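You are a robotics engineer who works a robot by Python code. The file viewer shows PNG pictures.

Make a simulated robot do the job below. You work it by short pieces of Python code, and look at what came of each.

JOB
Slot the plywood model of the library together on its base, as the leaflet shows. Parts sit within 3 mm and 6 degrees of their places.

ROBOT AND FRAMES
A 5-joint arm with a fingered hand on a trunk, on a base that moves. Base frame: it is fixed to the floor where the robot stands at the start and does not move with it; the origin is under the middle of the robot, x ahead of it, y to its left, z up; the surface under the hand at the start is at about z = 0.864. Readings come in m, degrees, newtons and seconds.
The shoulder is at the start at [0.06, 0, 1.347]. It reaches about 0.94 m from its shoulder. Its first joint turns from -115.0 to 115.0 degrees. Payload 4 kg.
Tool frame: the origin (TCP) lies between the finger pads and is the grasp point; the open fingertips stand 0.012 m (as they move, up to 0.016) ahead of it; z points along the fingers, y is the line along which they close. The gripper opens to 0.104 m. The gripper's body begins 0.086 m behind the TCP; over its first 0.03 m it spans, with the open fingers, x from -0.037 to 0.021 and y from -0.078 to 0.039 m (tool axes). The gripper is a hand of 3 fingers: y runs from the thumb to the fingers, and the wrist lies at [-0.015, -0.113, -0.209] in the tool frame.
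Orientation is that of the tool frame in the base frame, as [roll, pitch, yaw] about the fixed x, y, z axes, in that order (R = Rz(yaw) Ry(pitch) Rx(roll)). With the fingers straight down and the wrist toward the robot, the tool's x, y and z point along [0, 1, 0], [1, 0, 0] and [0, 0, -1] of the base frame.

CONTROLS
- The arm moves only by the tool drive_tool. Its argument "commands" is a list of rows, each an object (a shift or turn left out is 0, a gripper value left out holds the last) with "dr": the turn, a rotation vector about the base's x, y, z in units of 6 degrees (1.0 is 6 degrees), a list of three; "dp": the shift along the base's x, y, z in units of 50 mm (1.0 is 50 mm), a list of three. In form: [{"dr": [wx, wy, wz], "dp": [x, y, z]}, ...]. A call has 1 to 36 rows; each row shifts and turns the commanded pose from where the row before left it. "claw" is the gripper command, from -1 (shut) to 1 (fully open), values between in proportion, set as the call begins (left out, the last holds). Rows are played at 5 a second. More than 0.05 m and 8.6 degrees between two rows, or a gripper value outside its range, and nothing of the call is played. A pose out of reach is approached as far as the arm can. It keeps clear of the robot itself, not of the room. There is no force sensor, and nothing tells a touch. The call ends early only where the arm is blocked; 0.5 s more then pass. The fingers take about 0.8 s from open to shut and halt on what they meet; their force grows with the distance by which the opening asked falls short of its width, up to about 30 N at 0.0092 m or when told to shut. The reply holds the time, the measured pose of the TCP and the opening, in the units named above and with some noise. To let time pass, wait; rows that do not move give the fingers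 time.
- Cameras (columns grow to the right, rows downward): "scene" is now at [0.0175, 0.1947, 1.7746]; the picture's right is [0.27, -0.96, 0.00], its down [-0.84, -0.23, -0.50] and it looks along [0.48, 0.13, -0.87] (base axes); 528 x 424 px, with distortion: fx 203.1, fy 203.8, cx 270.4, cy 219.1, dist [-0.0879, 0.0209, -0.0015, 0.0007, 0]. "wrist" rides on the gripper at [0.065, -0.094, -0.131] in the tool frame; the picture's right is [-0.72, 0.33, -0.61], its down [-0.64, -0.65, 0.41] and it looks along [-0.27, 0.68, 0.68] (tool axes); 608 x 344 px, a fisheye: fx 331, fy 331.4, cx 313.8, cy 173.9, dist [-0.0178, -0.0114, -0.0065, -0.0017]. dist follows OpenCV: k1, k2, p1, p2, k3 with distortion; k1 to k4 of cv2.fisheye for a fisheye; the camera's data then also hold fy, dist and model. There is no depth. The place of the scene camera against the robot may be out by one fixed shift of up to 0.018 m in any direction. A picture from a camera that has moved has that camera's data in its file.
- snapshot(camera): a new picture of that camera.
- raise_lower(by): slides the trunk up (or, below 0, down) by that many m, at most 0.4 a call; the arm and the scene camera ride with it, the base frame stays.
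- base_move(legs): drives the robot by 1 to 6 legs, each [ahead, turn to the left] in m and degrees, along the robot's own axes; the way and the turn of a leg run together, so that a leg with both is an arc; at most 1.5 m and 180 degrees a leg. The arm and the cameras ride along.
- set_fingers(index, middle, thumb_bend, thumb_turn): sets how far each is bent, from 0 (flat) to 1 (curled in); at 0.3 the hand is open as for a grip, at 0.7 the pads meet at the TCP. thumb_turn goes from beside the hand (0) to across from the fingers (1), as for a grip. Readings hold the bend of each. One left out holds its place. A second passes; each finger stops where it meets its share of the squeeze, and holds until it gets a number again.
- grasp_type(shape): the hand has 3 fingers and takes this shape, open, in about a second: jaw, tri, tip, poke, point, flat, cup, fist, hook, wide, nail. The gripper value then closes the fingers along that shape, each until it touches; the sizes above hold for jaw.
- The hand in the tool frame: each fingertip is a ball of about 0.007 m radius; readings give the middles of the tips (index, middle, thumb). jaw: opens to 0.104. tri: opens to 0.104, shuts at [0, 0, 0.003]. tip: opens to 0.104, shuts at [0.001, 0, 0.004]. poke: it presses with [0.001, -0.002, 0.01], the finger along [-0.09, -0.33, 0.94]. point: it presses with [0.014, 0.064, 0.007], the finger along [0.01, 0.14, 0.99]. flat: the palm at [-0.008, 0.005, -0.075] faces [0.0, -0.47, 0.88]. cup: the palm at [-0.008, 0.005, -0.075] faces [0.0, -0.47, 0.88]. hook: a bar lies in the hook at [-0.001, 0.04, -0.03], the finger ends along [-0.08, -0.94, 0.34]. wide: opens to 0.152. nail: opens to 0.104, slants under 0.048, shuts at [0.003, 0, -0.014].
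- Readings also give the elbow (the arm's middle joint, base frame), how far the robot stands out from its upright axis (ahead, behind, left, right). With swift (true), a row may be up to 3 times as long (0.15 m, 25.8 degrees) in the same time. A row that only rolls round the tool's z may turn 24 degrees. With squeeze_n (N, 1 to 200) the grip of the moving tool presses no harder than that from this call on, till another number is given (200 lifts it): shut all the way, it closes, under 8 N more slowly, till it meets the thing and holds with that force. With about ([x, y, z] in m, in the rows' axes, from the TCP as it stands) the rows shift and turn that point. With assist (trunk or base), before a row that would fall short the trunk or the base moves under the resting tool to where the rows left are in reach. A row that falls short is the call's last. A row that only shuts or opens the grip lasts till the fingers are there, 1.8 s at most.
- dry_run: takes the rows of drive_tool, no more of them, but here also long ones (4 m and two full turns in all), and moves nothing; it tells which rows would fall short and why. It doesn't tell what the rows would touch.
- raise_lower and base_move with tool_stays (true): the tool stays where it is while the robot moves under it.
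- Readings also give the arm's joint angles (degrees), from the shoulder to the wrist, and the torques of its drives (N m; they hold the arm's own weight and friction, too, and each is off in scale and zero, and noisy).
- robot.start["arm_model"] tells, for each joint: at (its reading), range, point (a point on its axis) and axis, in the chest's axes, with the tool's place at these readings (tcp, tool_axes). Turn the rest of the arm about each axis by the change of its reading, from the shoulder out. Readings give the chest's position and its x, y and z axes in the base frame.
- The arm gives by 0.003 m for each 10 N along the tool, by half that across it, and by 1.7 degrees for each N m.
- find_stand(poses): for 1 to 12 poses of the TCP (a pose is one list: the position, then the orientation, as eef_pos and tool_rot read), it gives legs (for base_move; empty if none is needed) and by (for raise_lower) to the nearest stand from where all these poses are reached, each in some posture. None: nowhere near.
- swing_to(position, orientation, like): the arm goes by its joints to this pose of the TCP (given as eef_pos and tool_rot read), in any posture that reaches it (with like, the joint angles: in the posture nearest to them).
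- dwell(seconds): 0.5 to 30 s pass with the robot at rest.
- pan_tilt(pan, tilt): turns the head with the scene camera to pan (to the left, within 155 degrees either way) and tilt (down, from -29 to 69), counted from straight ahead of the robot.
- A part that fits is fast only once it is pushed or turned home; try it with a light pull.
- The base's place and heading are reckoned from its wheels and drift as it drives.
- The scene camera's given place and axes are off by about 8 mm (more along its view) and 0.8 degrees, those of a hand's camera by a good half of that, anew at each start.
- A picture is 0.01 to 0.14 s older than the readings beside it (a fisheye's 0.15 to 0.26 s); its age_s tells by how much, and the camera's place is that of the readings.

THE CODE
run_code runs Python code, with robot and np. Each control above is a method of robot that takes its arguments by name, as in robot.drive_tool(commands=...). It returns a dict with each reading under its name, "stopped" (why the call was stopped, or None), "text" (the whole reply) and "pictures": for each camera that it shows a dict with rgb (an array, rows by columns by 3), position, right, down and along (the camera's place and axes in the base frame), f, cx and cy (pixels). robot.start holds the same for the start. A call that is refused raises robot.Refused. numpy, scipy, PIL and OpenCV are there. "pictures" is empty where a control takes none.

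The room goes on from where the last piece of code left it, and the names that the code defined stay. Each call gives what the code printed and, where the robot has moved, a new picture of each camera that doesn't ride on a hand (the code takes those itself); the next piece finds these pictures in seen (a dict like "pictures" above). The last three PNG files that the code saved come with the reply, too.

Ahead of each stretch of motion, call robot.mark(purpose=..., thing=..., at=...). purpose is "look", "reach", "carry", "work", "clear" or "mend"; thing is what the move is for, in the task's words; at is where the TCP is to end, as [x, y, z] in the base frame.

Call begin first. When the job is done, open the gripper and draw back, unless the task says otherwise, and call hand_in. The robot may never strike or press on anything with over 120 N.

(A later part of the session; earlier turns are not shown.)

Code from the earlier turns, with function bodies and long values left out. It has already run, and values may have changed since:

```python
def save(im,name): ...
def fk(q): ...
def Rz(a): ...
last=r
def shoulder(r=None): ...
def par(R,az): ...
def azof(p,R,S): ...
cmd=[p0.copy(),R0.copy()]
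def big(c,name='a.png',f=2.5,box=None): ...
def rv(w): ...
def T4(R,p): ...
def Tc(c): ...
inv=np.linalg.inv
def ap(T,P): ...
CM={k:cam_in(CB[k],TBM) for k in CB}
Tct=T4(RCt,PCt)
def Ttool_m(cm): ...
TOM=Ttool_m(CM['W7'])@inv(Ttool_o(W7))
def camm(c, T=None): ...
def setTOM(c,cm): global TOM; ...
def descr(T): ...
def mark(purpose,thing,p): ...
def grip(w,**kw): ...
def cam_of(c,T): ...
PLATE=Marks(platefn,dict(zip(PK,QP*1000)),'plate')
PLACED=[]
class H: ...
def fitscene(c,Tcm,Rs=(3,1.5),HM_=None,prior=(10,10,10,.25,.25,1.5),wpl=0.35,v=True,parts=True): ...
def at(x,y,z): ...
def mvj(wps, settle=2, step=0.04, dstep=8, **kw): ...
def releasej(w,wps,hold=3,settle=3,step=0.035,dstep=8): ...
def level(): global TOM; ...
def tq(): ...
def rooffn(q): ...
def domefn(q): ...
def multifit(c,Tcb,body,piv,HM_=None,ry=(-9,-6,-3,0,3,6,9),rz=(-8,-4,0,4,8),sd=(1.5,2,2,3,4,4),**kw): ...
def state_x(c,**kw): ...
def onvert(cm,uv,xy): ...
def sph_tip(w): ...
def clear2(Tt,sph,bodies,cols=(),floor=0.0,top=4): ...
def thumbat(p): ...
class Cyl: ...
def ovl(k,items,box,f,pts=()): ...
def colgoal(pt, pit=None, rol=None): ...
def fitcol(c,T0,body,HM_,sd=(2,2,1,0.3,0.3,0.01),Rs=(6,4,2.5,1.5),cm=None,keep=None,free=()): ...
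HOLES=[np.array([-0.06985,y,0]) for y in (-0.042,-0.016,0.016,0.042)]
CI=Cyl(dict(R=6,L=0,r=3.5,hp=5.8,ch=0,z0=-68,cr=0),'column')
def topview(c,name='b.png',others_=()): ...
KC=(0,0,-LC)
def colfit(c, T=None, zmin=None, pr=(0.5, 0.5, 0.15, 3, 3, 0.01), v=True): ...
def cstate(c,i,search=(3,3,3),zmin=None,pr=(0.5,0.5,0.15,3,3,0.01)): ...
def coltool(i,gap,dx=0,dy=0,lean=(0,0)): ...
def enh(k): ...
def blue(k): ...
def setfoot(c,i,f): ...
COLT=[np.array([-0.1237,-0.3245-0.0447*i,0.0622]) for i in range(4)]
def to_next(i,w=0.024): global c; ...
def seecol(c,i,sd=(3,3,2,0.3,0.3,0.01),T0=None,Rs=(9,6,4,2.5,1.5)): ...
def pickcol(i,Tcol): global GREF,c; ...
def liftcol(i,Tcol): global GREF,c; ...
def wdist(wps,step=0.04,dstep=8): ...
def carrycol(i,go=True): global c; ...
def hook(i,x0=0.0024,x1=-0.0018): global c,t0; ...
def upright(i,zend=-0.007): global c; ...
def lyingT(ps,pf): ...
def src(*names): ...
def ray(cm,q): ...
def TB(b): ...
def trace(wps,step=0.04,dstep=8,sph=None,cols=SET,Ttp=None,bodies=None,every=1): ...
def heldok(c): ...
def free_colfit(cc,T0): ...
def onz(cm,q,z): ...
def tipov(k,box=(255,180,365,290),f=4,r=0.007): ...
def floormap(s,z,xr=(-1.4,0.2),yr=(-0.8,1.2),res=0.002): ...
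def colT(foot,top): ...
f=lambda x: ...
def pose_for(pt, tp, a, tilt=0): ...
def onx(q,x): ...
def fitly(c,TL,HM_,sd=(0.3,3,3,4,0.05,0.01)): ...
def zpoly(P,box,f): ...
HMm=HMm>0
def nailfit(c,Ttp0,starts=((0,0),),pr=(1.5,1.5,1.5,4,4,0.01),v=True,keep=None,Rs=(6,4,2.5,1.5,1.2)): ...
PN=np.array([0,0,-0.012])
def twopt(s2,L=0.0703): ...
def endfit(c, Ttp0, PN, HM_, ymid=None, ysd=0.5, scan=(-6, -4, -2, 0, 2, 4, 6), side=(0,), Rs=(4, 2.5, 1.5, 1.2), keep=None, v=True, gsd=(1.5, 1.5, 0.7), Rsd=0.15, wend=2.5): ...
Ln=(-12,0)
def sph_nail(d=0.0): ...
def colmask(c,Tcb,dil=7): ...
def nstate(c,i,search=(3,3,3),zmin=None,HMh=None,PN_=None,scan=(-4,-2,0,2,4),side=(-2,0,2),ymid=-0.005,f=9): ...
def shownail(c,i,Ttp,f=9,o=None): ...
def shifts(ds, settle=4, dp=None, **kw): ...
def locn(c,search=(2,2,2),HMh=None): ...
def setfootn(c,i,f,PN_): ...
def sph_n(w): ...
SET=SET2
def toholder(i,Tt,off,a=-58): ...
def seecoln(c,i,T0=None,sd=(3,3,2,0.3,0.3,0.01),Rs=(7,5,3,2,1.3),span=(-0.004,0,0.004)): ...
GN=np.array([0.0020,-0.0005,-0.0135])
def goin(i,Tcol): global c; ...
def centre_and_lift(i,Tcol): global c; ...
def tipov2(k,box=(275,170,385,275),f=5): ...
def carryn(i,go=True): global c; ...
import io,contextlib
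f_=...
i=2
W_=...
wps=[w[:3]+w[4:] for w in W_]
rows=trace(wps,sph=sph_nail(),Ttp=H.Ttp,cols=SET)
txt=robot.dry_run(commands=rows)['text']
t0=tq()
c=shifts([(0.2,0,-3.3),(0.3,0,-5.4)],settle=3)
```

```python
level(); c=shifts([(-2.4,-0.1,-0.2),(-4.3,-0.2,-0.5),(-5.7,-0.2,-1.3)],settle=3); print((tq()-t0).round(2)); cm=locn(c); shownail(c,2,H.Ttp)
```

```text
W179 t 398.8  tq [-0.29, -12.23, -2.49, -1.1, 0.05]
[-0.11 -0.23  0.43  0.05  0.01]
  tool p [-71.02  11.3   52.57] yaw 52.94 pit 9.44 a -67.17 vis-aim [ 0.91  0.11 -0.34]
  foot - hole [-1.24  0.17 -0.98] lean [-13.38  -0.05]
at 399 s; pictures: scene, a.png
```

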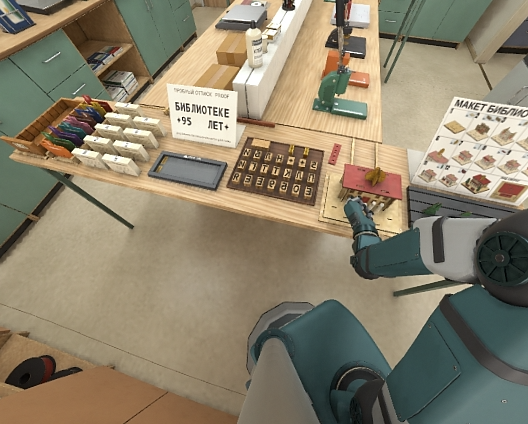

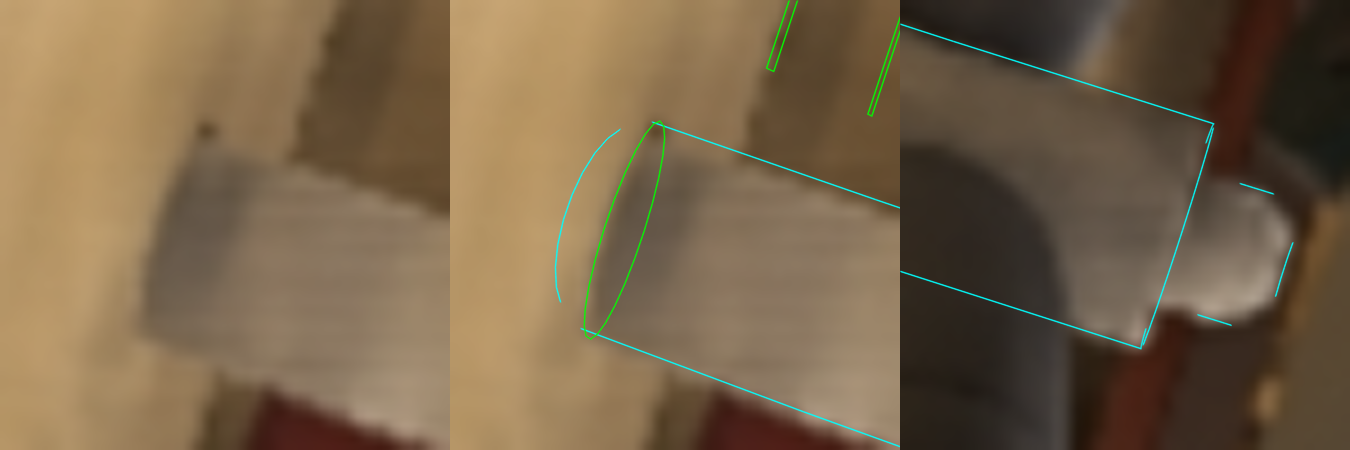

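```python
def uprightn(i,f):
    global c
    setfootn(c,i,f,PN); level()
    W_=[coltool(i,-0.0020,-0.0007,0,(-12,0)),coltool(i,-0.0028,-0.0006,0,(-8.5,0)),coltool(i,-0.0037,-0.0003,0,(-5,0)),coltool(i,-0.0048,0,0,(-2,0))]
    for w in W_[2:]+[coltool(i,-0.0085,0,0,(-1,0))]: print(descr(w[3]),clear2(w[3],sph_nail(),PLACED,SET,top=2))
    c=mvj([w[:3] for w in W_],settle=3); print((tq()-t0).round(2),last['fingertips']); cm=locn(c); shownail(c,i,H.Ttp)
uprightn(2,(-0.2,-0.35,-1.0))
```

```text
lean [-14.3   0.5] foot [-0.27 -0.35 -0.74]
p [-62.29  11.15  48.99] yaw 51.73 pit 4.05 a -59.30 [(4.1, 'roof', 'middle'), (11.3, 'col1', 'thumb')]
p [-59.25  11.12  47.4 ] yaw 51.46 pit 2.19 a -56.93 [(0.4, 'roof', 'middle'), (8.8, 'col1', 'thumb')]
p [-58.34  11.11  43.51] yaw 51.39 pit 1.57 a -56.15 [(1.7, 'roof', 'middle'), (8.1, 'col1', 'thumb')]
W180 t 400.3   open 0.0058 J [-51.9, 22.6, 138.0, -46.1, -66.9]
[-0.18  0.28 -1.    0.11  0.01] [[0.0046, 0.0088, -0.0125], [-0.0079, -0.0027, -0.056], [0.0037, -0.013, -0.0149]]
  tool p [-60.81  11.33  47.62] yaw 51.38 pit 2.30 a -57.13 vis-aim [-1.56  0.21  0.21]
  foot - hole [-1.35  0.19 -4.63] lean [-2.22  0.04]
at 400 s; pictures: scene, a.png
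```

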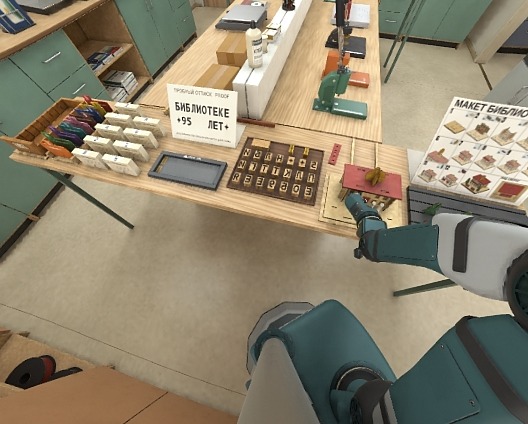

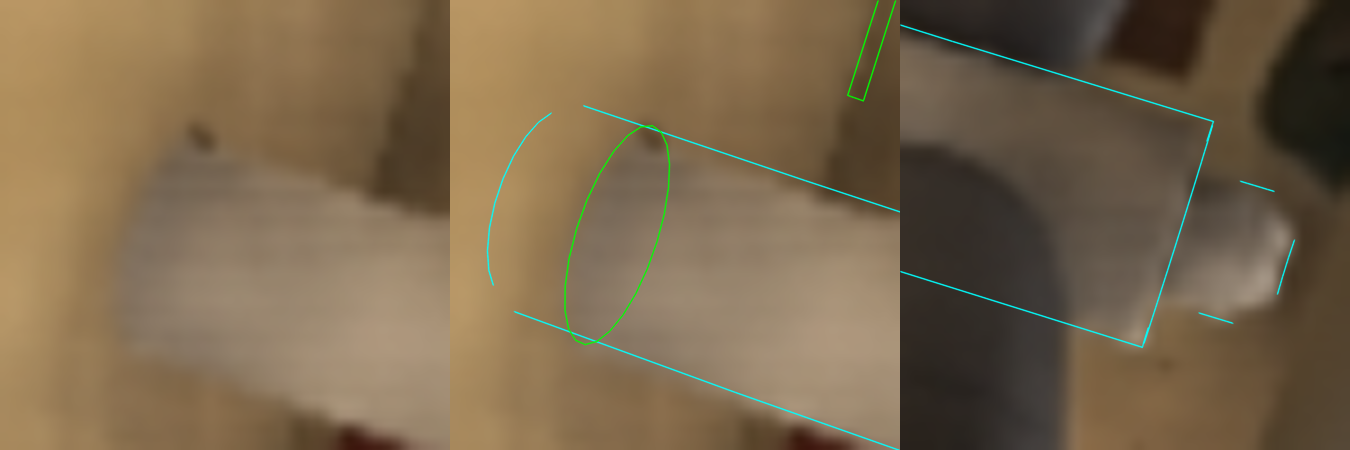

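```python
level(); t1=tq(); c=shifts([(1.5,0,-2.0),(2.7,0,-4.4)],settle=3); print((tq()-t1).round(2),last['fingertips']); cm=locn(c); shownail(c,2,H.Ttp)
level(); Tt=TOM@T4(cmd[1],cmd[0]); print(clear2(Tt,sph_n(0.021),PLACED,SET,top=4))
SET3=SET+[(HOLES[2][0],HOLES[2][1],0.0618)]
def toholder(i,Tt,off,a=-62):
    p=Tt[:3,3]; pit,rol=par(cmd[1],azof(cmd[0],cmd[1],shoulder())); ty=Tt[:3,1]*[1,1,0]; ty/=np.linalg.norm(ty); fw=np.array([ty[1],-ty[0],0]); p1=p+ty*off
    top=COLT[i]+[-0.002,-0.0005,0]; wg=pose_for(top+[0,0.0,-0.010],GN,a); print(descr(wg[3]),wg[1:3])
    return [(p1-fw*0.002,pit,rol,0.010),(p1-fw*0.016+[0,0,0.006],pit,rol,0.010),(p1-fw*0.021+[-0.011,-0.008,0.040],pit-3,rol,0.024),((-0.094,p[1]-0.08,0.100),wg[1]-9,wg[2]+5,0.045),((-0.120,top[1]+0.09,0.080),wg[1],wg[2],0.048),(wg[0]+[-0.003,0.022,0.010],wg[1],wg[2],0.030)]
wps=toholder(3,Tt,-0.003); rows=trace(wps,step=0.035,sph=sph_n(0.021),cols=SET3+[tuple(COLT[3])]); print(robot.dry_run(commands=rows)['text'][:200])
```

```text
W181 t 401.4  tq [-0.43, -11.49, -2.84, -0.53, 0.11]
[-0.07  0.23  1.08  0.51  0.06] [[0.0046, 0.0088, -0.0125], [-0.0079, -0.0027, -0.056], [0.0022, -0.0128, -0.0149]]
  tool p [-57.55  11.94  43.42] yaw 51.45 pit 2.46 a -57.16 vis-aim [0.55 0.61 0.21]
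  foot - hole [ 2.01  0.88 -8.84] lean [-2.35 -0.06]
[(1.6, 'roof', 'middle'), (7.6, 'side wall L', 'index'), (8.1, 'col1', 'thumb'), (11.2, 'front wall', 'middle')]
p [-123.81 -471.83   47.63] yaw 6.21 pit 0.00 a -62.00 (np.float64(30.978444617100564), np.float64(-72.25516931721117))
0 p [-60.99  10.84  43.42] yaw 51.41 pit 2.11 a -56.91 wd 0.319  [(-0.2, 'col2', 'middle')]
1 p [-66.46  15.2   46.42] yaw 51.94 pit 2.11 a -56.91 wd 0.313  [(5.7, 'col2', 'thumb')]
2 p [-71.93  19.56  49.42] yaw 52.48 pit 2.11 a -56.91 wd 0.308  [(10.2, 'col2', 'thumb')]
3 p [-79.39  17.12  66.42] yaw 52.25 pit 1.09 a -55.81 wd 0.303  [(13.9, 'col2', 'index')]
4 p [-86.84  14.68  83.42] yaw 52.03 pit 0.08 a -54.71 wd 0.299  [(23.2, 'col2', 'index')]
5 p [-90.42 -26.69  91.71] yaw 47.36 pit -1.27 a -53.50 wd 0.302  [(26.8, 'col1', 'index')]
6 p [-94.   -68.06 100.  ] yaw 42.67 pit -2.61 a -52.29 wd 0.309  [(33.6, 'col0', 'index')]
7 p [ -97.71 -111.07   97.14] yaw 38.01 pit -2.20 a -53.66 wd 0.308  [(36.9, 'roof', 'index')]
8 p [-101.43 -154.07   94.29] yaw 33.44 pit -1.80 a -55.03 wd 0.312  [(39.0, 'roof', 'index')]
9 p [-105.14 -197.08   91.43] yaw 29.03 pit -1.42 a -56.42 wd 0.319  [(59.1, 'roof', 'index')]
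10 p [-108.86 -240.08   88.57] yaw 24.82 pit -1.04 a -57.80 wd 0.330  [(85.7, 'roof', 'index')]
11 p [-112.57 -283.09   85.71] yaw 20.85 pit -0.68 a -59.20 wd 0.344  [(82.8, 'floor', 'thumb')]
12 p [-116.29 -326.09   82.86] yaw 17.14 pit -0.34 a -60.59 wd 0.362  [(79.3, 'floor', 'thumb')]
13 p [-120.  -369.1   80. ] yaw 13.71 pit 0.00 a -62.00 wd 0.382  [(75.8, 'floor', 'thumb')]
14 p [-122.27 -396.01   72.54] yaw 11.52 pit 0.00 a -62.00 wd 0.397  [(63.0, 'col3', 'thumb')]
15 p [-124.54 -422.92   65.09] yaw 9.43 pit 0.00 a -62.00 wd 0.414  [(37.8, 'col3', 'thumb')]
16 p [-126.81 -449.83   57.63] yaw 7.46 pit 0.00 a -62.00 wd 0.431  [(13.8, 'col3', 'index')]
every row is in reach
fingertips at the last pose, as now bent (base frame): [[0.525, -0.083, 0.932], [0.493, -0.07, 0.963], [0.509, -0.098, 0.935]]
at 401 s; pictures: scene, a.png
```

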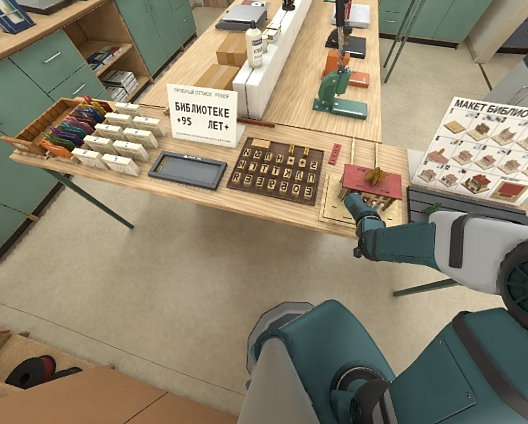

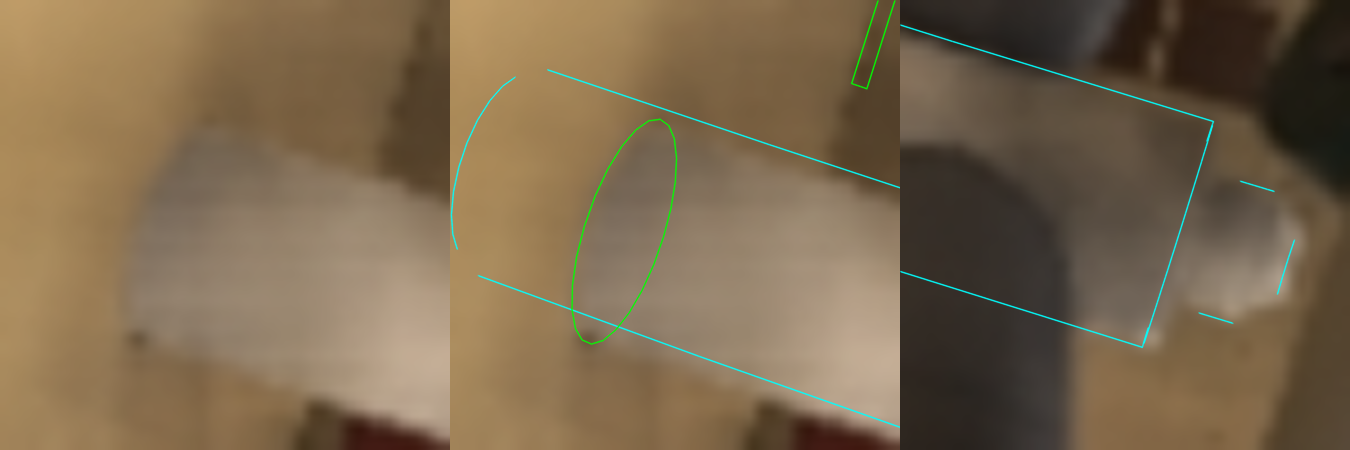

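```python
SET=SET3; mark('reach','column 4',pose_for(COLT[3]-[0,0,0.010],GN,-62)[0]); H.body=None
c=releasej(0.021,wps,hold=1,settle=4); print(last['fingertips']); big(c,'b.png',2.2); Tcol=seecoln(c,3)
```

```text
W182 t 406.6   open 0.0217
[[0.0027, 0.0179, -0.0136], [-0.0079, -0.0043, -0.0476], [0.0016, -0.0186, -0.0156]]
  n 110 mad 0.14 p [-124.63 -456.76    1.57] rot [-0.16  0.18  0.  ] grip point of column in tool [2.85 1.88 7.94]
at 407 s; pictures: scene, b.png, a.png
```

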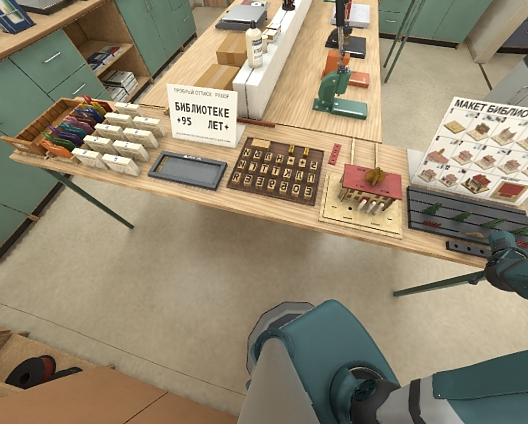

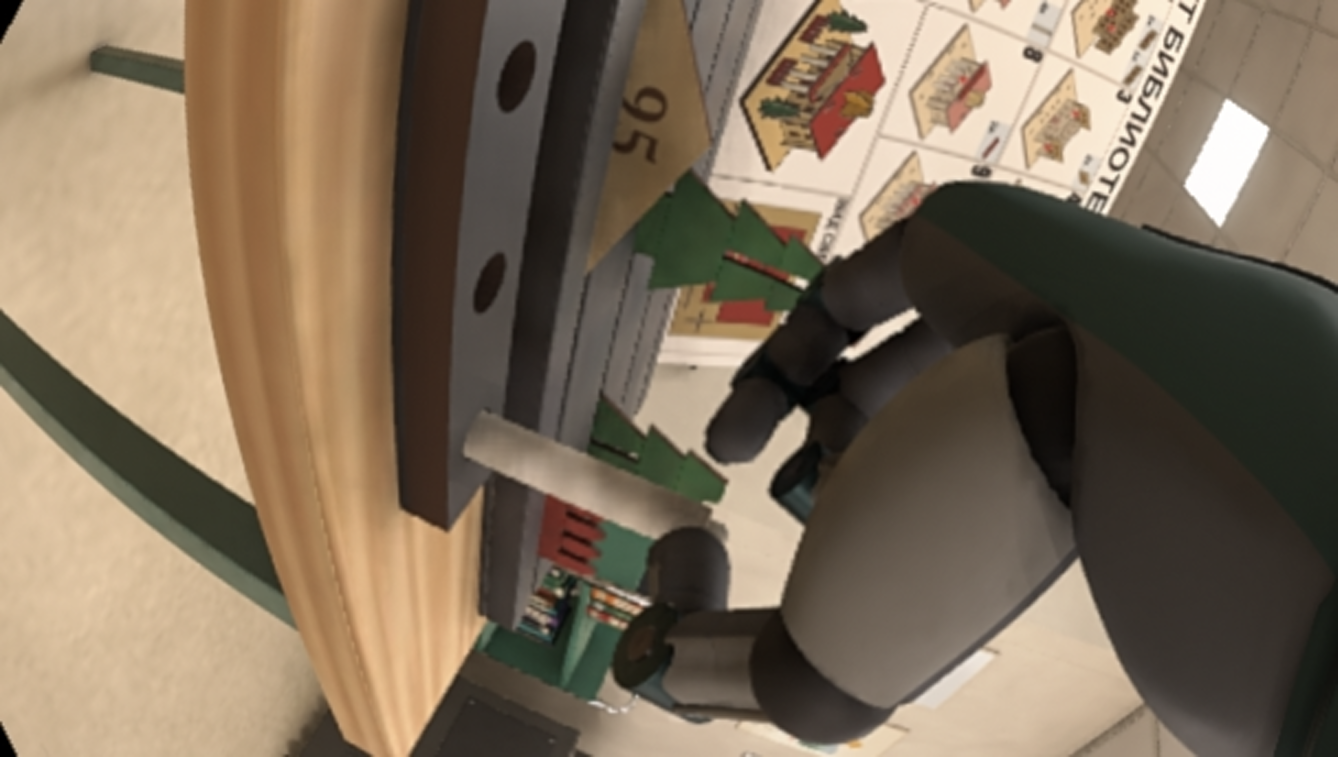

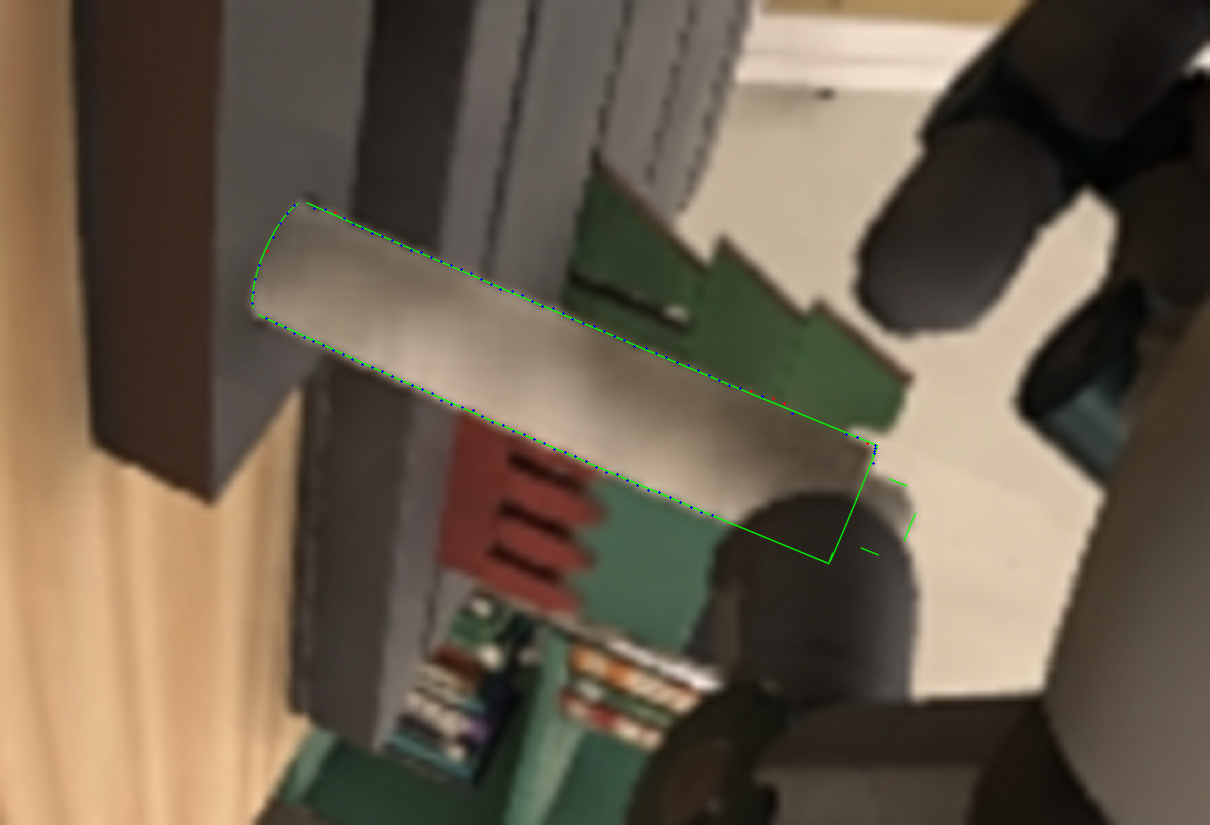

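```python
level(); g=ap(Tcol,[0,0,0.0501]); wg=pose_for(g,GN+[0,-0.0008,0],-62); ty=wg[3][:3,1]; fw=np.array([ty[1],-ty[0],0])
c=mvj([(wg[0]-fw*0.009+[0,0,0.002],wg[1],wg[2],0.018),(wg[0],wg[1],wg[2],0.010)],settle=3)
Tcol2=seecoln(c,3,T0=Tcol,sd=(2,2,1.5,0.5,0.5,0.01),Rs=(5,3,2,1.3),span=(-0.002,0,0.002))
Tt=Ttool_m(CM[c['name']]); d=(ap(Tcol2,[0,0,0.0501])-ap(Tt,GN))*1e3; print('lateral %.2f forward %.2f up %.2f'%(d@ty,d@fw,d[2]))
```

```text
W183 t 407.7   open 0.0217 J [-4.8, 36.5, 112.3, -36.6, -72.1]
  n 126 mad 0.18 p [-124.   -456.17    2.1 ] rot [-0.39  0.16  0.  ] grip point of column in tool [  4.3   -2.33 -12.14]
lateral -1.82 forward 0.10 up -0.67
at 408 s; pictures: scene, a.png
```

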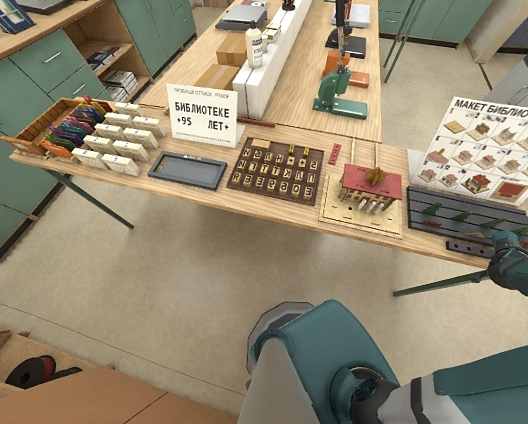

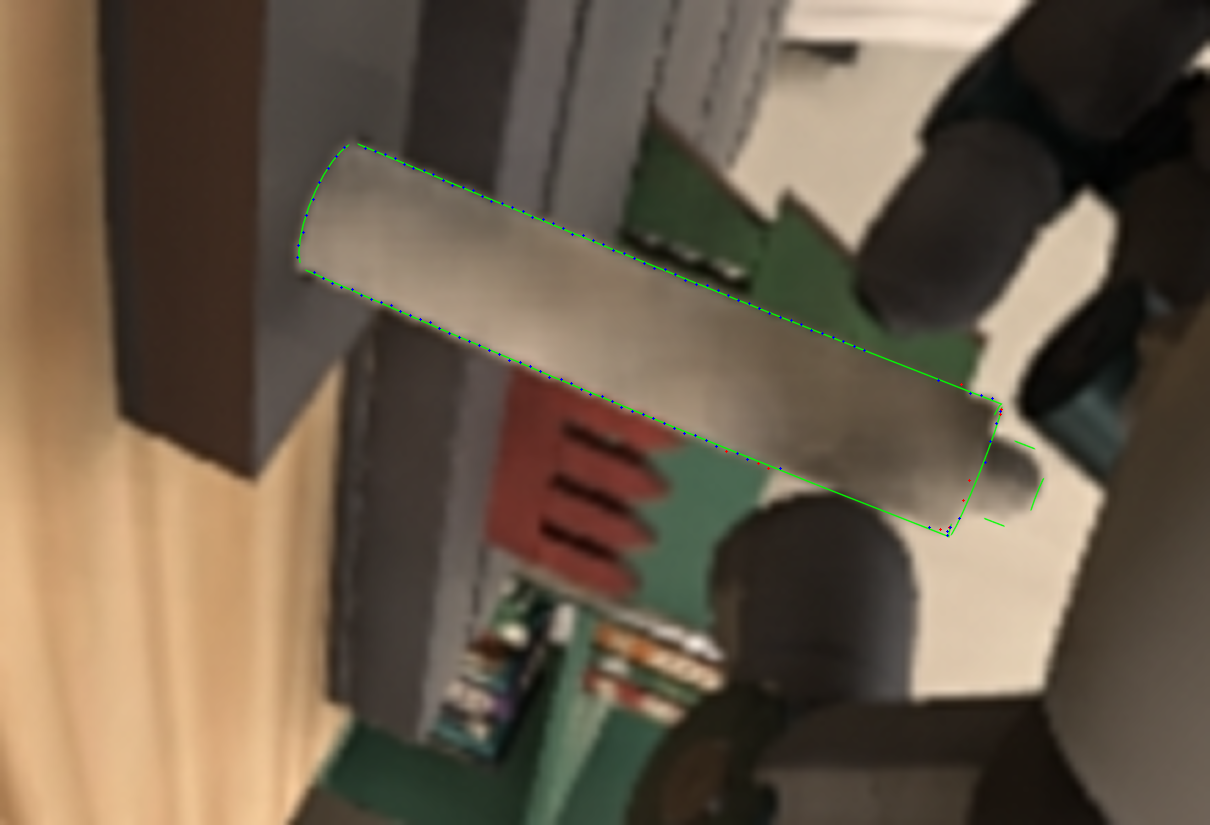

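```python
c=grip(None,n=3,squeeze_n=5); Tt=Ttool_m(camm(c)); H.Ttp=inv(Tt)@Tcol2@at(0,0,0.0601)
H.Ttp,o=endfit(c,H.Ttp,PN,HMm,scan=(0,),side=(0,),keep=lambda P,Tb:P[:,2]>-0.057); H.body=CI; H.Tcb=inv(H.Ttp)@Tct
save(np.hstack([tipov2('W175'),tipov2(c['name'])]),'a.png')
def carryn(i,go=True):
    global c
    level(); y=HOLES[i][1]; p=ap(TOM,cmd[0]); pit,rol=par(cmd[1],azof(cmd[0],cmd[1],shoulder()))
    W_=[coltool(i,0.036,-0.040,-0.22-y,(1,0)),coltool(i,0.030,-0.031,-0.07-y,(3,0)),coltool(i,0.025,-0.027,-0.030,(0,0)),coltool(i,0.013,-0.008,-0.002,(-8,0)),coltool(i,0.0045,0.0025,0,Ln)]
    wps=[(p+[0,0,0.016],pit,rol,0.008),(p+[0.001,0.010,0.036],pit,rol,0.024)]+[w[:3]+(st,) for w,st in zip(W_,(0.042,0.045,0.036,0.022,0.010))]
    if not go: rows=trace(wps,sph=sph_nail(),Ttp=H.Ttp,cols=SET); print(robot.dry_run(commands=rows)['text'][:200]); return
    mark('carry','column %d'%(i+1),coltool(i,-0.0085,0,0,(0,0))[0]); c=mvj(wps,settle=4); print(last['fingertips'])
carryn(3,go=False)
for gap,ln in ((-0.003,(-5,0)),(-0.005,(-2,0)),(-0.0085,(-1,0))):
    w=coltool(3,gap,0,0,ln); print(descr(w[3]),clear2(w[3],sph_nail(),PLACED,SET,top=3))
```

```text
W184 t 409.4  open 0.0066 [[0.0037, 0.009, -0.0132], [-0.0079, -0.0037, -0.054], [0.0024, -0.0129, -0.0149]] [0.75, 0.98, 0.5, 1.0] tq [-0.38, -16.66, -4.83, -0.89, 0.06]
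  78.6 n 96 foot 0 dR 0.19 grip [  2.6  -0.  -10.2] foot [52.4 -0.1 20.1] a_up -58.6 side 0.0
0 p [-120.21 -468.02   56.5 ] yaw 6.57 pit 0.08 a -61.76 wd 0.449 [-121. -461.    1.] [(52.1, 'floor', 'index')]
1 p [-120.21 -468.02   64.5 ] yaw 6.57 pit 0.08 a -61.76 wd 0.448 [-121. -461.    9.] [(60.1, 'floor', 'index')]
2 p [-119.21 -458.02   84.5 ] yaw 7.27 pit 0.08 a -61.76 wd 0.442 [-120. -451.   29.] [(80.1, 'floor', 'index')]
3 p [-116.74 -419.86   85.6 ] yaw 9.89 pit -0.08 a -61.16 wd 0.418 [-118. -412.   30.] [(81.3, 'floor', 'index')]
4 p [-114.27 -381.69   86.71] yaw 12.71 pit -0.24 a -60.57 wd 0.397 [-116. -374.   31.] [(82.6, 'floor', 'index')]
5 p [-111.8  -343.53   87.81] yaw 15.75 pit -0.40 a -59.97 wd 0.377 [-115. -335.   32.] [(83.8, 'floor', 'index')]
6 p [-109.33 -305.36   88.92] yaw 19.01 pit -0.56 a -59.37 wd 0.358 [-113. -297.   34.] [(85.0, 'floor', 'index')]
7 p [-106.87 -267.2    90.03] yaw 22.49 pit -0.72 a -58.78 wd 0.342 [-111. -258.   35.] [(86.3, 'floor', 'index')]
8 p [-104.4  -229.03   91.13] yaw 26.18 pit -0.89 a -58.19 wd 0.328 [-110. -220.   36.] [(77.3, 'roof', 'index')]
9 p [-101.06 -191.11   89.55] yaw 30.20 pit -1.21 a -57.79 wd 0.317 [-108. -182.   34.] [(55.0, 'roof', 'index')]
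10 p [ -97.73 -153.19   87.96] yaw 34.38 pit -1.54 a -57.38 wd 0.309 [-105. -145.   33.] [(36.3, 'roof', 'index')]
11 p [ -94.39 -115.27   86.37] yaw 38.67 pit -1.86 a -56.98 wd 0.303 [-103. -107.   31.] [(34.0, 'roof', 'middle')]
12 p [-91.06 -77.35  84.78] yaw 43.05 pit -2.18 a -56.58 wd 0.300 [-101.  -70.   30.] [(25.2, 'col0', 'index')]
13 p [-90.31 -49.6   83.26] yaw 46.19 pit -1.46 a -57.27 wd 0.295 [-100.  -43.   28.] [(22.9, 'col0', 'index')]
14 p [-89.56 -21.85  81.74] yaw 49.35 pit -0.72 a -57.95 wd 0.291 [-98. -15.  27.] [(22.3, 'col1', 'index')]
15 p [-88.82   5.9   80.22] yaw 52.52 pit 0.01 a -58.63 wd 0.289 [-97.  12.  25.] [(20.3, 'col2', 'index')]
16 p [-83.03  20.15  74.54] yaw 54.41 pit 2.26 a -61.95 wd 0.287 [-87.  26.  19.] [(18.3, 'col2', 'index')]
17 p [-77.25  34.41  68.85] yaw 56.36 pit 4.48 a -65.30 wd 0.289 [-78.  40.  13.] [(18.8, 'col2', 'thumb')]
18 p [-73.96  35.43  64.56] yaw 56.67 pit 5.57 a -67.02 wd 0.291 [-73.  41.   9.] [(15.0, 'col2', 'thumb')]
19 p [-70.67  36.46  60.26] yaw 57.00 pit 6.66 a -68.75 wd 0.293 [-67.  42.   4.] [(12.3, 'col2', 'thumb')]
every row is in reach
fingertips at the last pose, as now bent (base frame): [[0.247, 0.319, 0.934], [0.215, 0.299, 0.959], [0.248, 0.297, 0.933]]
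p [-66.31  36.4   52.74] yaw 56.12 pit 2.80 a -62.78 [(8.7, 'col2', 'thumb'), (11.3, 'side wall L', 'middle'), (11.4, 'roof', 'middle')]
p [-63.42  36.37  50.48] yaw 55.82 pit 1.13 a -60.28 [(6.5, 'col2', 'thumb'), (7.0, 'side wall L', 'middle'), (7.3, 'roof', 'middle')]
p [-62.46  36.36  46.86] yaw 55.73 pit 0.57 a -59.46 [(5.5, 'side wall L', 'middle'), (5.6, 'col2', 'thumb'), (7.0, 'roof', 'middle')]
at 409 s; pictures: scene, a.png
```

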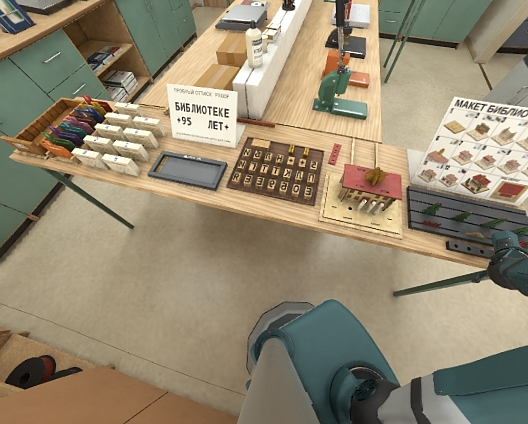

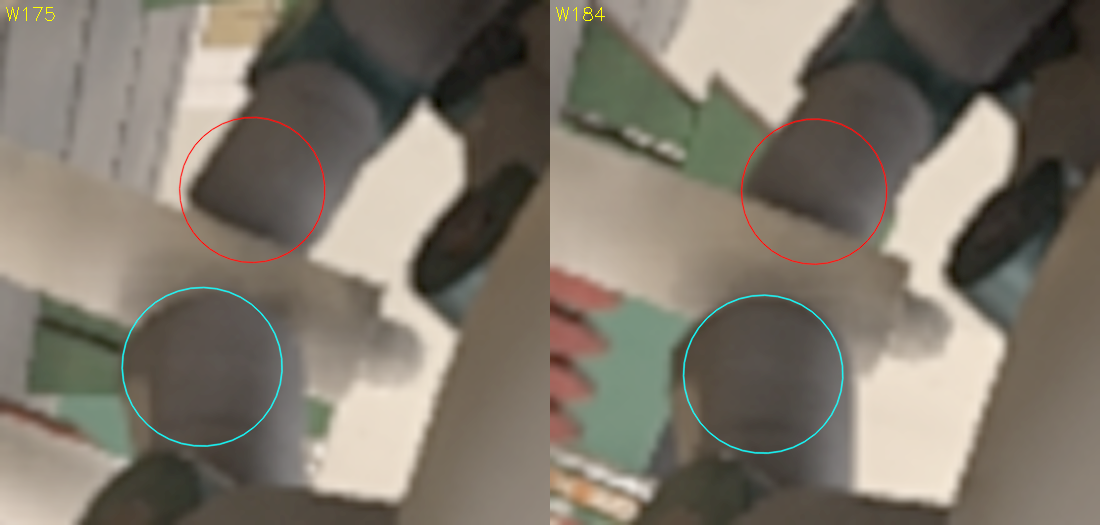

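```python
H.Ttp=inv(Tt)@Tcol2@at(0,0,0.0601); H.Tcb=inv(H.Ttp)@Tct
carryn(3); ymid=float(np.array(last['fingertips'])[[0,2],1].mean())-0.001
cm=nstate(c,3,search=(4,4,4),ymid=ymid,side=(-4,-2,0,2,4)); big(c,'b.png',4,box=(150,120,400,344))
```

```text
W185 t 414.4   open 0.0069 J [-55.3, 29.1, 142.4, -71.4, -73.2]
[[0.0043, 0.009, -0.0138], [-0.008, -0.0028, -0.0573], [0.0024, -0.0129, -0.0149]]
  scene plate:139/0.18 front wall:225/0.28 side wall L:136/0.35 roof:12/0.79 dome A:6/0.50 e [-0.39 -0.48 -0.35 -0.06  0.3   0.05] sd [0.3  0.15 0.1  0.06 0.06 0.17]
  tool p [-67.46  39.05  60.82] yaw 57.87 pit 7.28 a -71.93 vis-aim [ 0.25  1.9  -1.41]
  118.5 n 129 foot 9 dR -0.16 grip [  6.3  -4.1 -14.9] foot [58.5 -8.5 10.8] a_up -63.7 side 4.3
  118.5 n 129 foot 9 dR -0.16 grip [  6.3  -4.1 -14.9] foot [58.5 -8.5 10.8] a_up -63.7 side 4.3
  118.5 n 129 foot 9 dR -0.16 grip [  6.3  -4.1 -14.9] foot [58.5 -8.5 10.8] a_up -63.7 side 4.3
  foot - hole [-4.74  0.43  1.27] lean [-8.47  1.84]
at 414 s; pictures: scene, a.png, b.png
```

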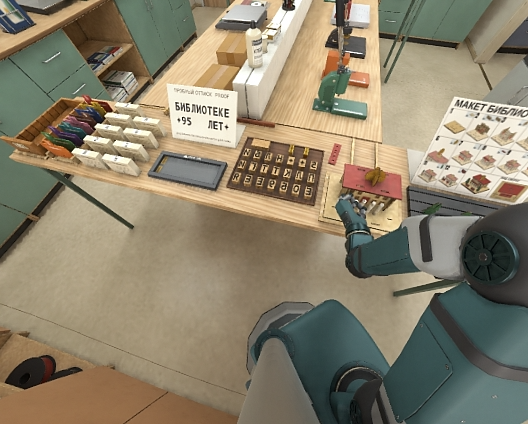

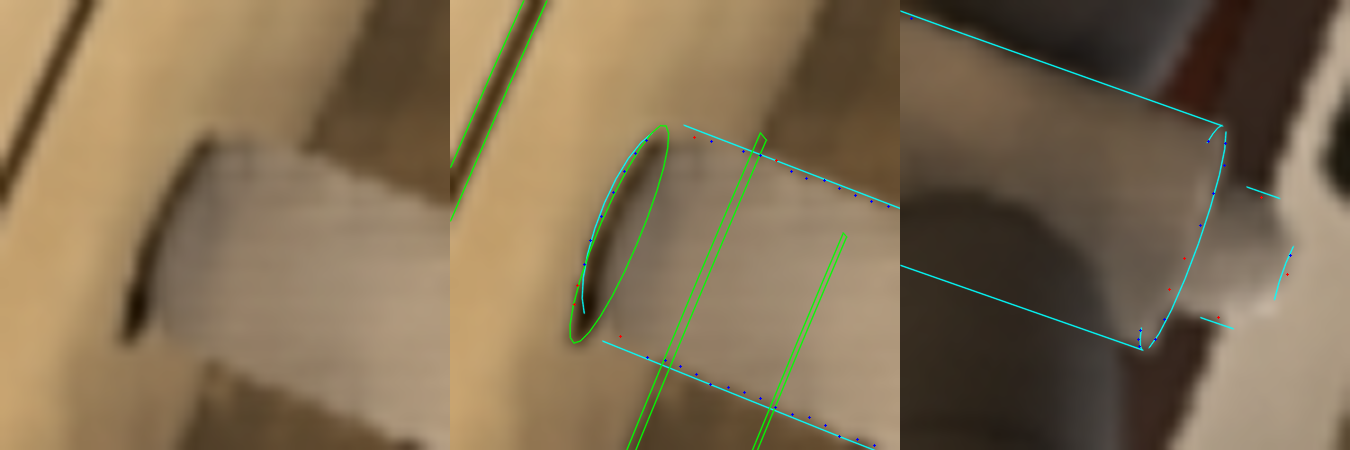

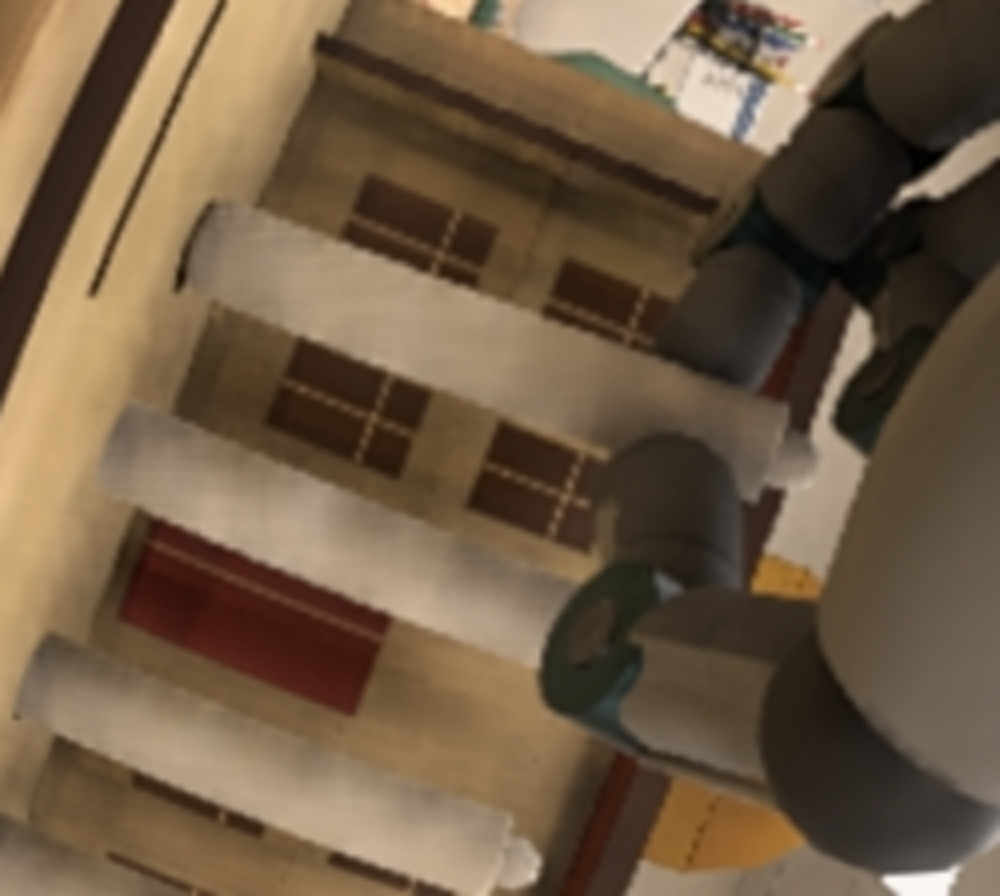

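```python
T=Tc(CM[c['name']]); Tw=H.Ttp.copy(); sols=[]
for a in (-6,-5,-4,-3,-2,2,3,4,5,6):
    pv=at(*PN); 
    # slide the foot along its viewing ray
    ft=ap(Tw,KC); ry=(ft-Tct[:3,3])/np.linalg.norm(ft-Tct[:3,3]); g=ap(Tw,PN); f2=ft+ry*a*1e-3*1.2; z=(g-f2)/np.linalg.norm(g-f2); R=rv(np.cross(Tw[:3,2],z))@Tw[:3,:3]; T0=T4(R,g-R@PN)
    if a<0: continue
    T1,o=endfit(c,T0,PN,HMm,ymid=ymid,scan=(0,),side=(0,),Rs=(1.2,1.2,1.0),v=False); e=(ap(T@inv(Tct)@T1,KC)-HOLES[3])*1e3
    print(a,e.round(2),(ap(T1,PN)*1e3).round(1),(ap(T1,KC)*1e3).round(1),((o['idx']>=2)&(o['idx']<11)).sum()); sols.append((T1,o))
shownail(c,3,sols[2][0],o=sols[2][1])
```

```text
2 [-4.57  0.44  1.28] [  6.4  -4.2 -15. ] [58.4 -8.4 11. ] 8
3 [-1.56  0.52  2.05] [  5.5  -3.1 -13.7] [57.1 -6.6 13.2] 9
4 [-1.56  0.52  2.05] [  5.5  -3.1 -13.7] [57.1 -6.6 13.2] 9
5 [-1.51  0.5   2.06] [  5.6  -3.1 -13.8] [57.1 -6.6 13.2] 9
6 [-0.8   0.5   2.27] [  6.8  -5.  -16.3] [56.8 -6.2 13.7] 8
  foot - hole [-1.56  0.52  2.05] lean [-9.88  1.87]
at 414 s; pictures: a.png
```

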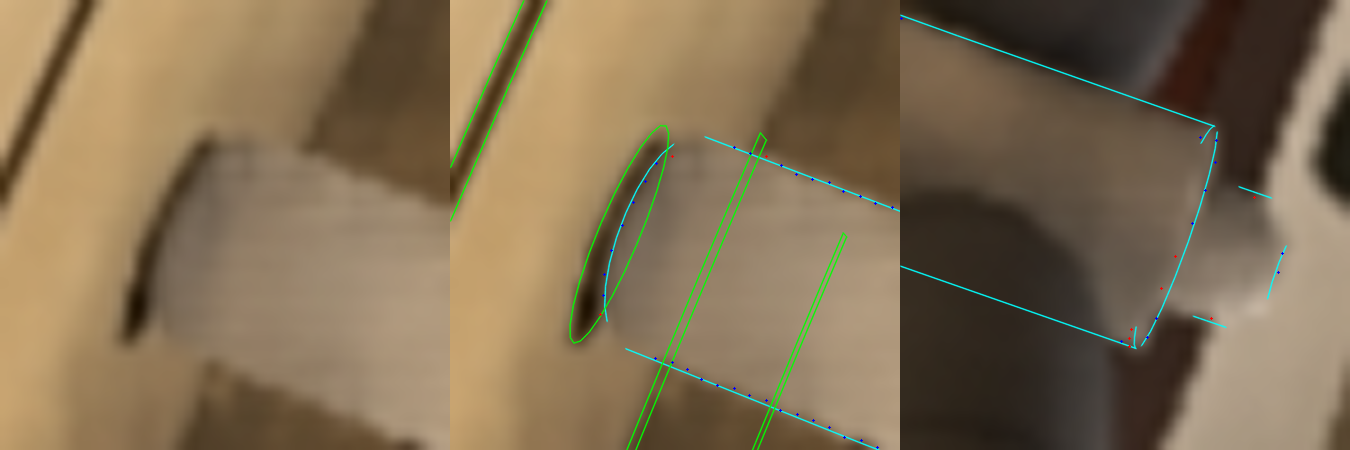

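```python
H.Ttp=sols[2][0]; H.Tcb=inv(H.Ttp)@Tct; level(); mark('work','column 4',coltool(3,-0.0085,0,0,(0,0))[0]); t0=tq()
c=shifts([(3.6,-0.3,-0.2),(4.8,-0.4,-1.3)],settle=3); print((tq()-t0).round(2)); cm=locn(c); shownail(c,3,H.Ttp)
```

```text
W186 t 415.9  tq [-0.27, -12.73, -2.55, -1.14, 0.06]
[ 0.17  0.2   0.05 -0.02  0.  ]
  tool p [-62.77  37.3   60.73] yaw 58.12 pit 7.27 a -71.85 vis-aim [-0.11 -1.35  1.21]
  foot - hole [ 3.05 -1.21  1.97] lean [-9.83  1.79]
at 416 s; pictures: scene, a.png
```

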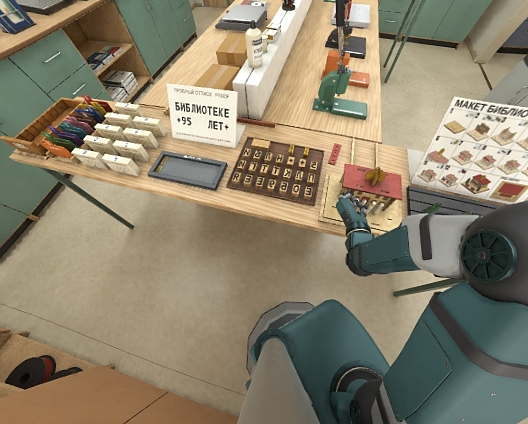

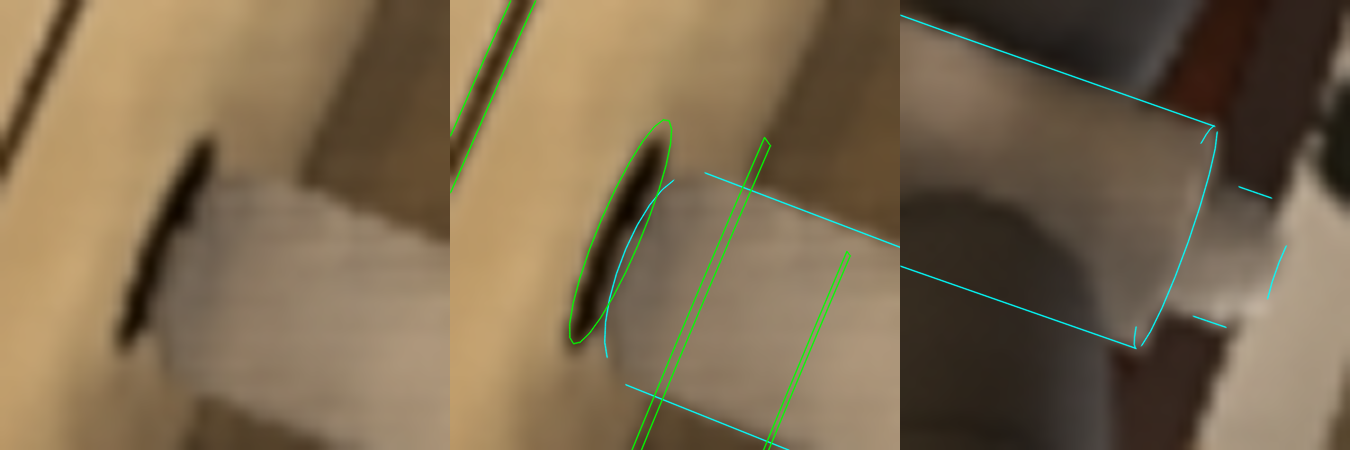

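```python
level(); c=shifts([(0.3,0.9,-1.5)],settle=3); print((tq()-t0).round(2)); cm=locn(c); shownail(c,3,H.Ttp)
```

```text
W187 t 416.8  tq [-0.32, -13.08, -2.53, -1.07, 0.04]
[ 0.12 -0.15  0.07  0.05 -0.02]
  tool p [-62.91  36.99  58.65] yaw 58.76 pit 7.27 a -71.77 vis-aim [-0.44 -1.2  -0.58]
  foot - hole [ 2.8  -1.52 -0.1 ] lean [-9.78  1.64]
at 417 s; pictures: scene, a.png
```

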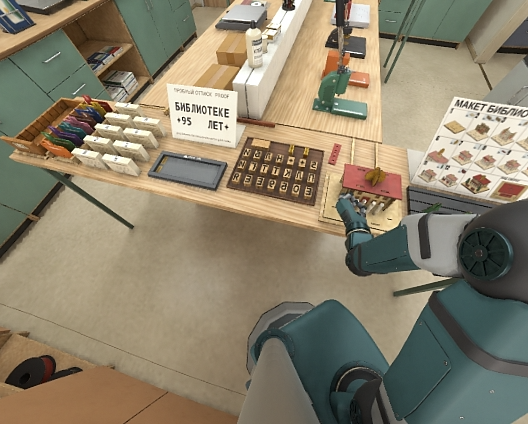

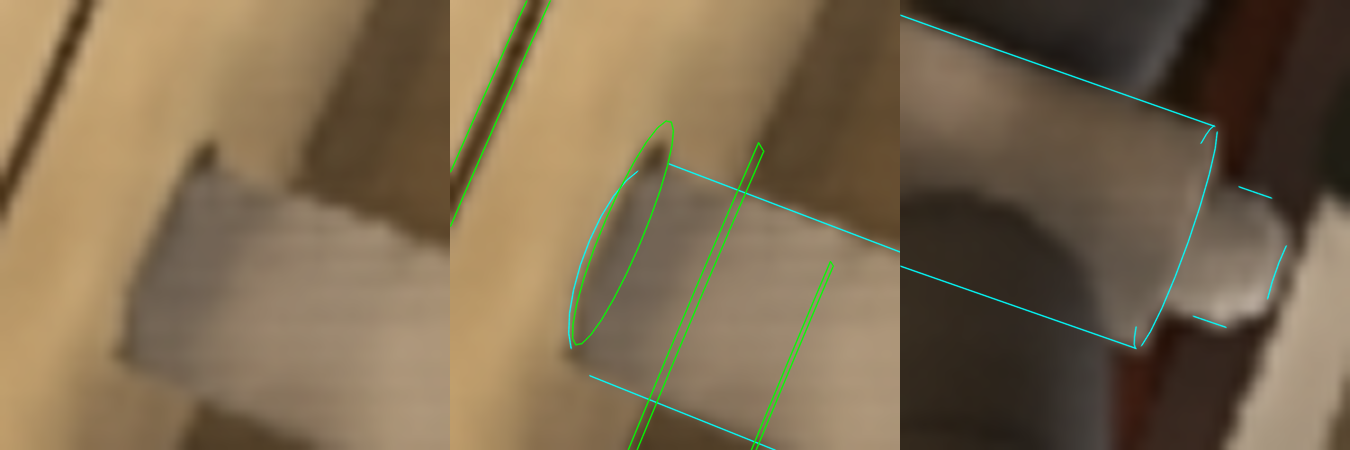

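```python
T=Tc(CM[c['name']]); M=HMm|colmask(c,H.Tcb,7)
for x,y,z in SET: M=M|colmask(c,inv(at(x,y,z))@T,5)
res=[]
for yw in (-2,-1.3,-0.6,0,0.6):
  for dy in (0,0.001):
    pv=at(-0.05,0.05,0); T0=at(0,dy,0)@pv@T4(Rz(yw),[0,0,0])@inv(pv)@T; T1,sc=fitscene(c,T0,HM_=M,wpl=0.6,v=False); res.append((sc,T1)); 
res.sort(key=lambda x:-x[0])
for sc,T1 in res[:6]: print(round(sc,1),descr(T1@inv(Tct)))
T=res[0][1]; CM[c['name']]=cam_of(c,T); setTOM(c,CM[c['name']]); shownail(c,3,H.Ttp)
save(ovl(c['name'],[(CI,H.Tcb,(0,255,255)),(PLATE,T,(0,255,0))]+[(CI,inv(at(*s_))@T,(255,255,0)) for s_ in SET]+[(b,inv(Tp)@T,(255,0,255)) for b,Tp in PLACED if b.name=='front wall'],(110,60,400,344),3.8),'b.png')
```

```text
293.6 p [-62.99  36.91  58.66] yaw 58.83 pit 7.33 a -71.74
293.3 p [-63.02  36.86  58.66] yaw 58.91 pit 7.33 a -71.73
293.3 p [-63.01  36.88  58.66] yaw 58.87 pit 7.33 a -71.73
293.2 p [-62.99  36.92  58.66] yaw 58.80 pit 7.34 a -71.74
293.0 p [-63.04  36.85  58.67] yaw 58.94 pit 7.33 a -71.73
292.7 p [-63.    36.89  58.66] yaw 58.86 pit 7.33 a -71.73
  foot - hole [ 2.71 -1.54 -0.09] lean [-9.78  1.56]
at 417 s; pictures: a.png, b.png
```

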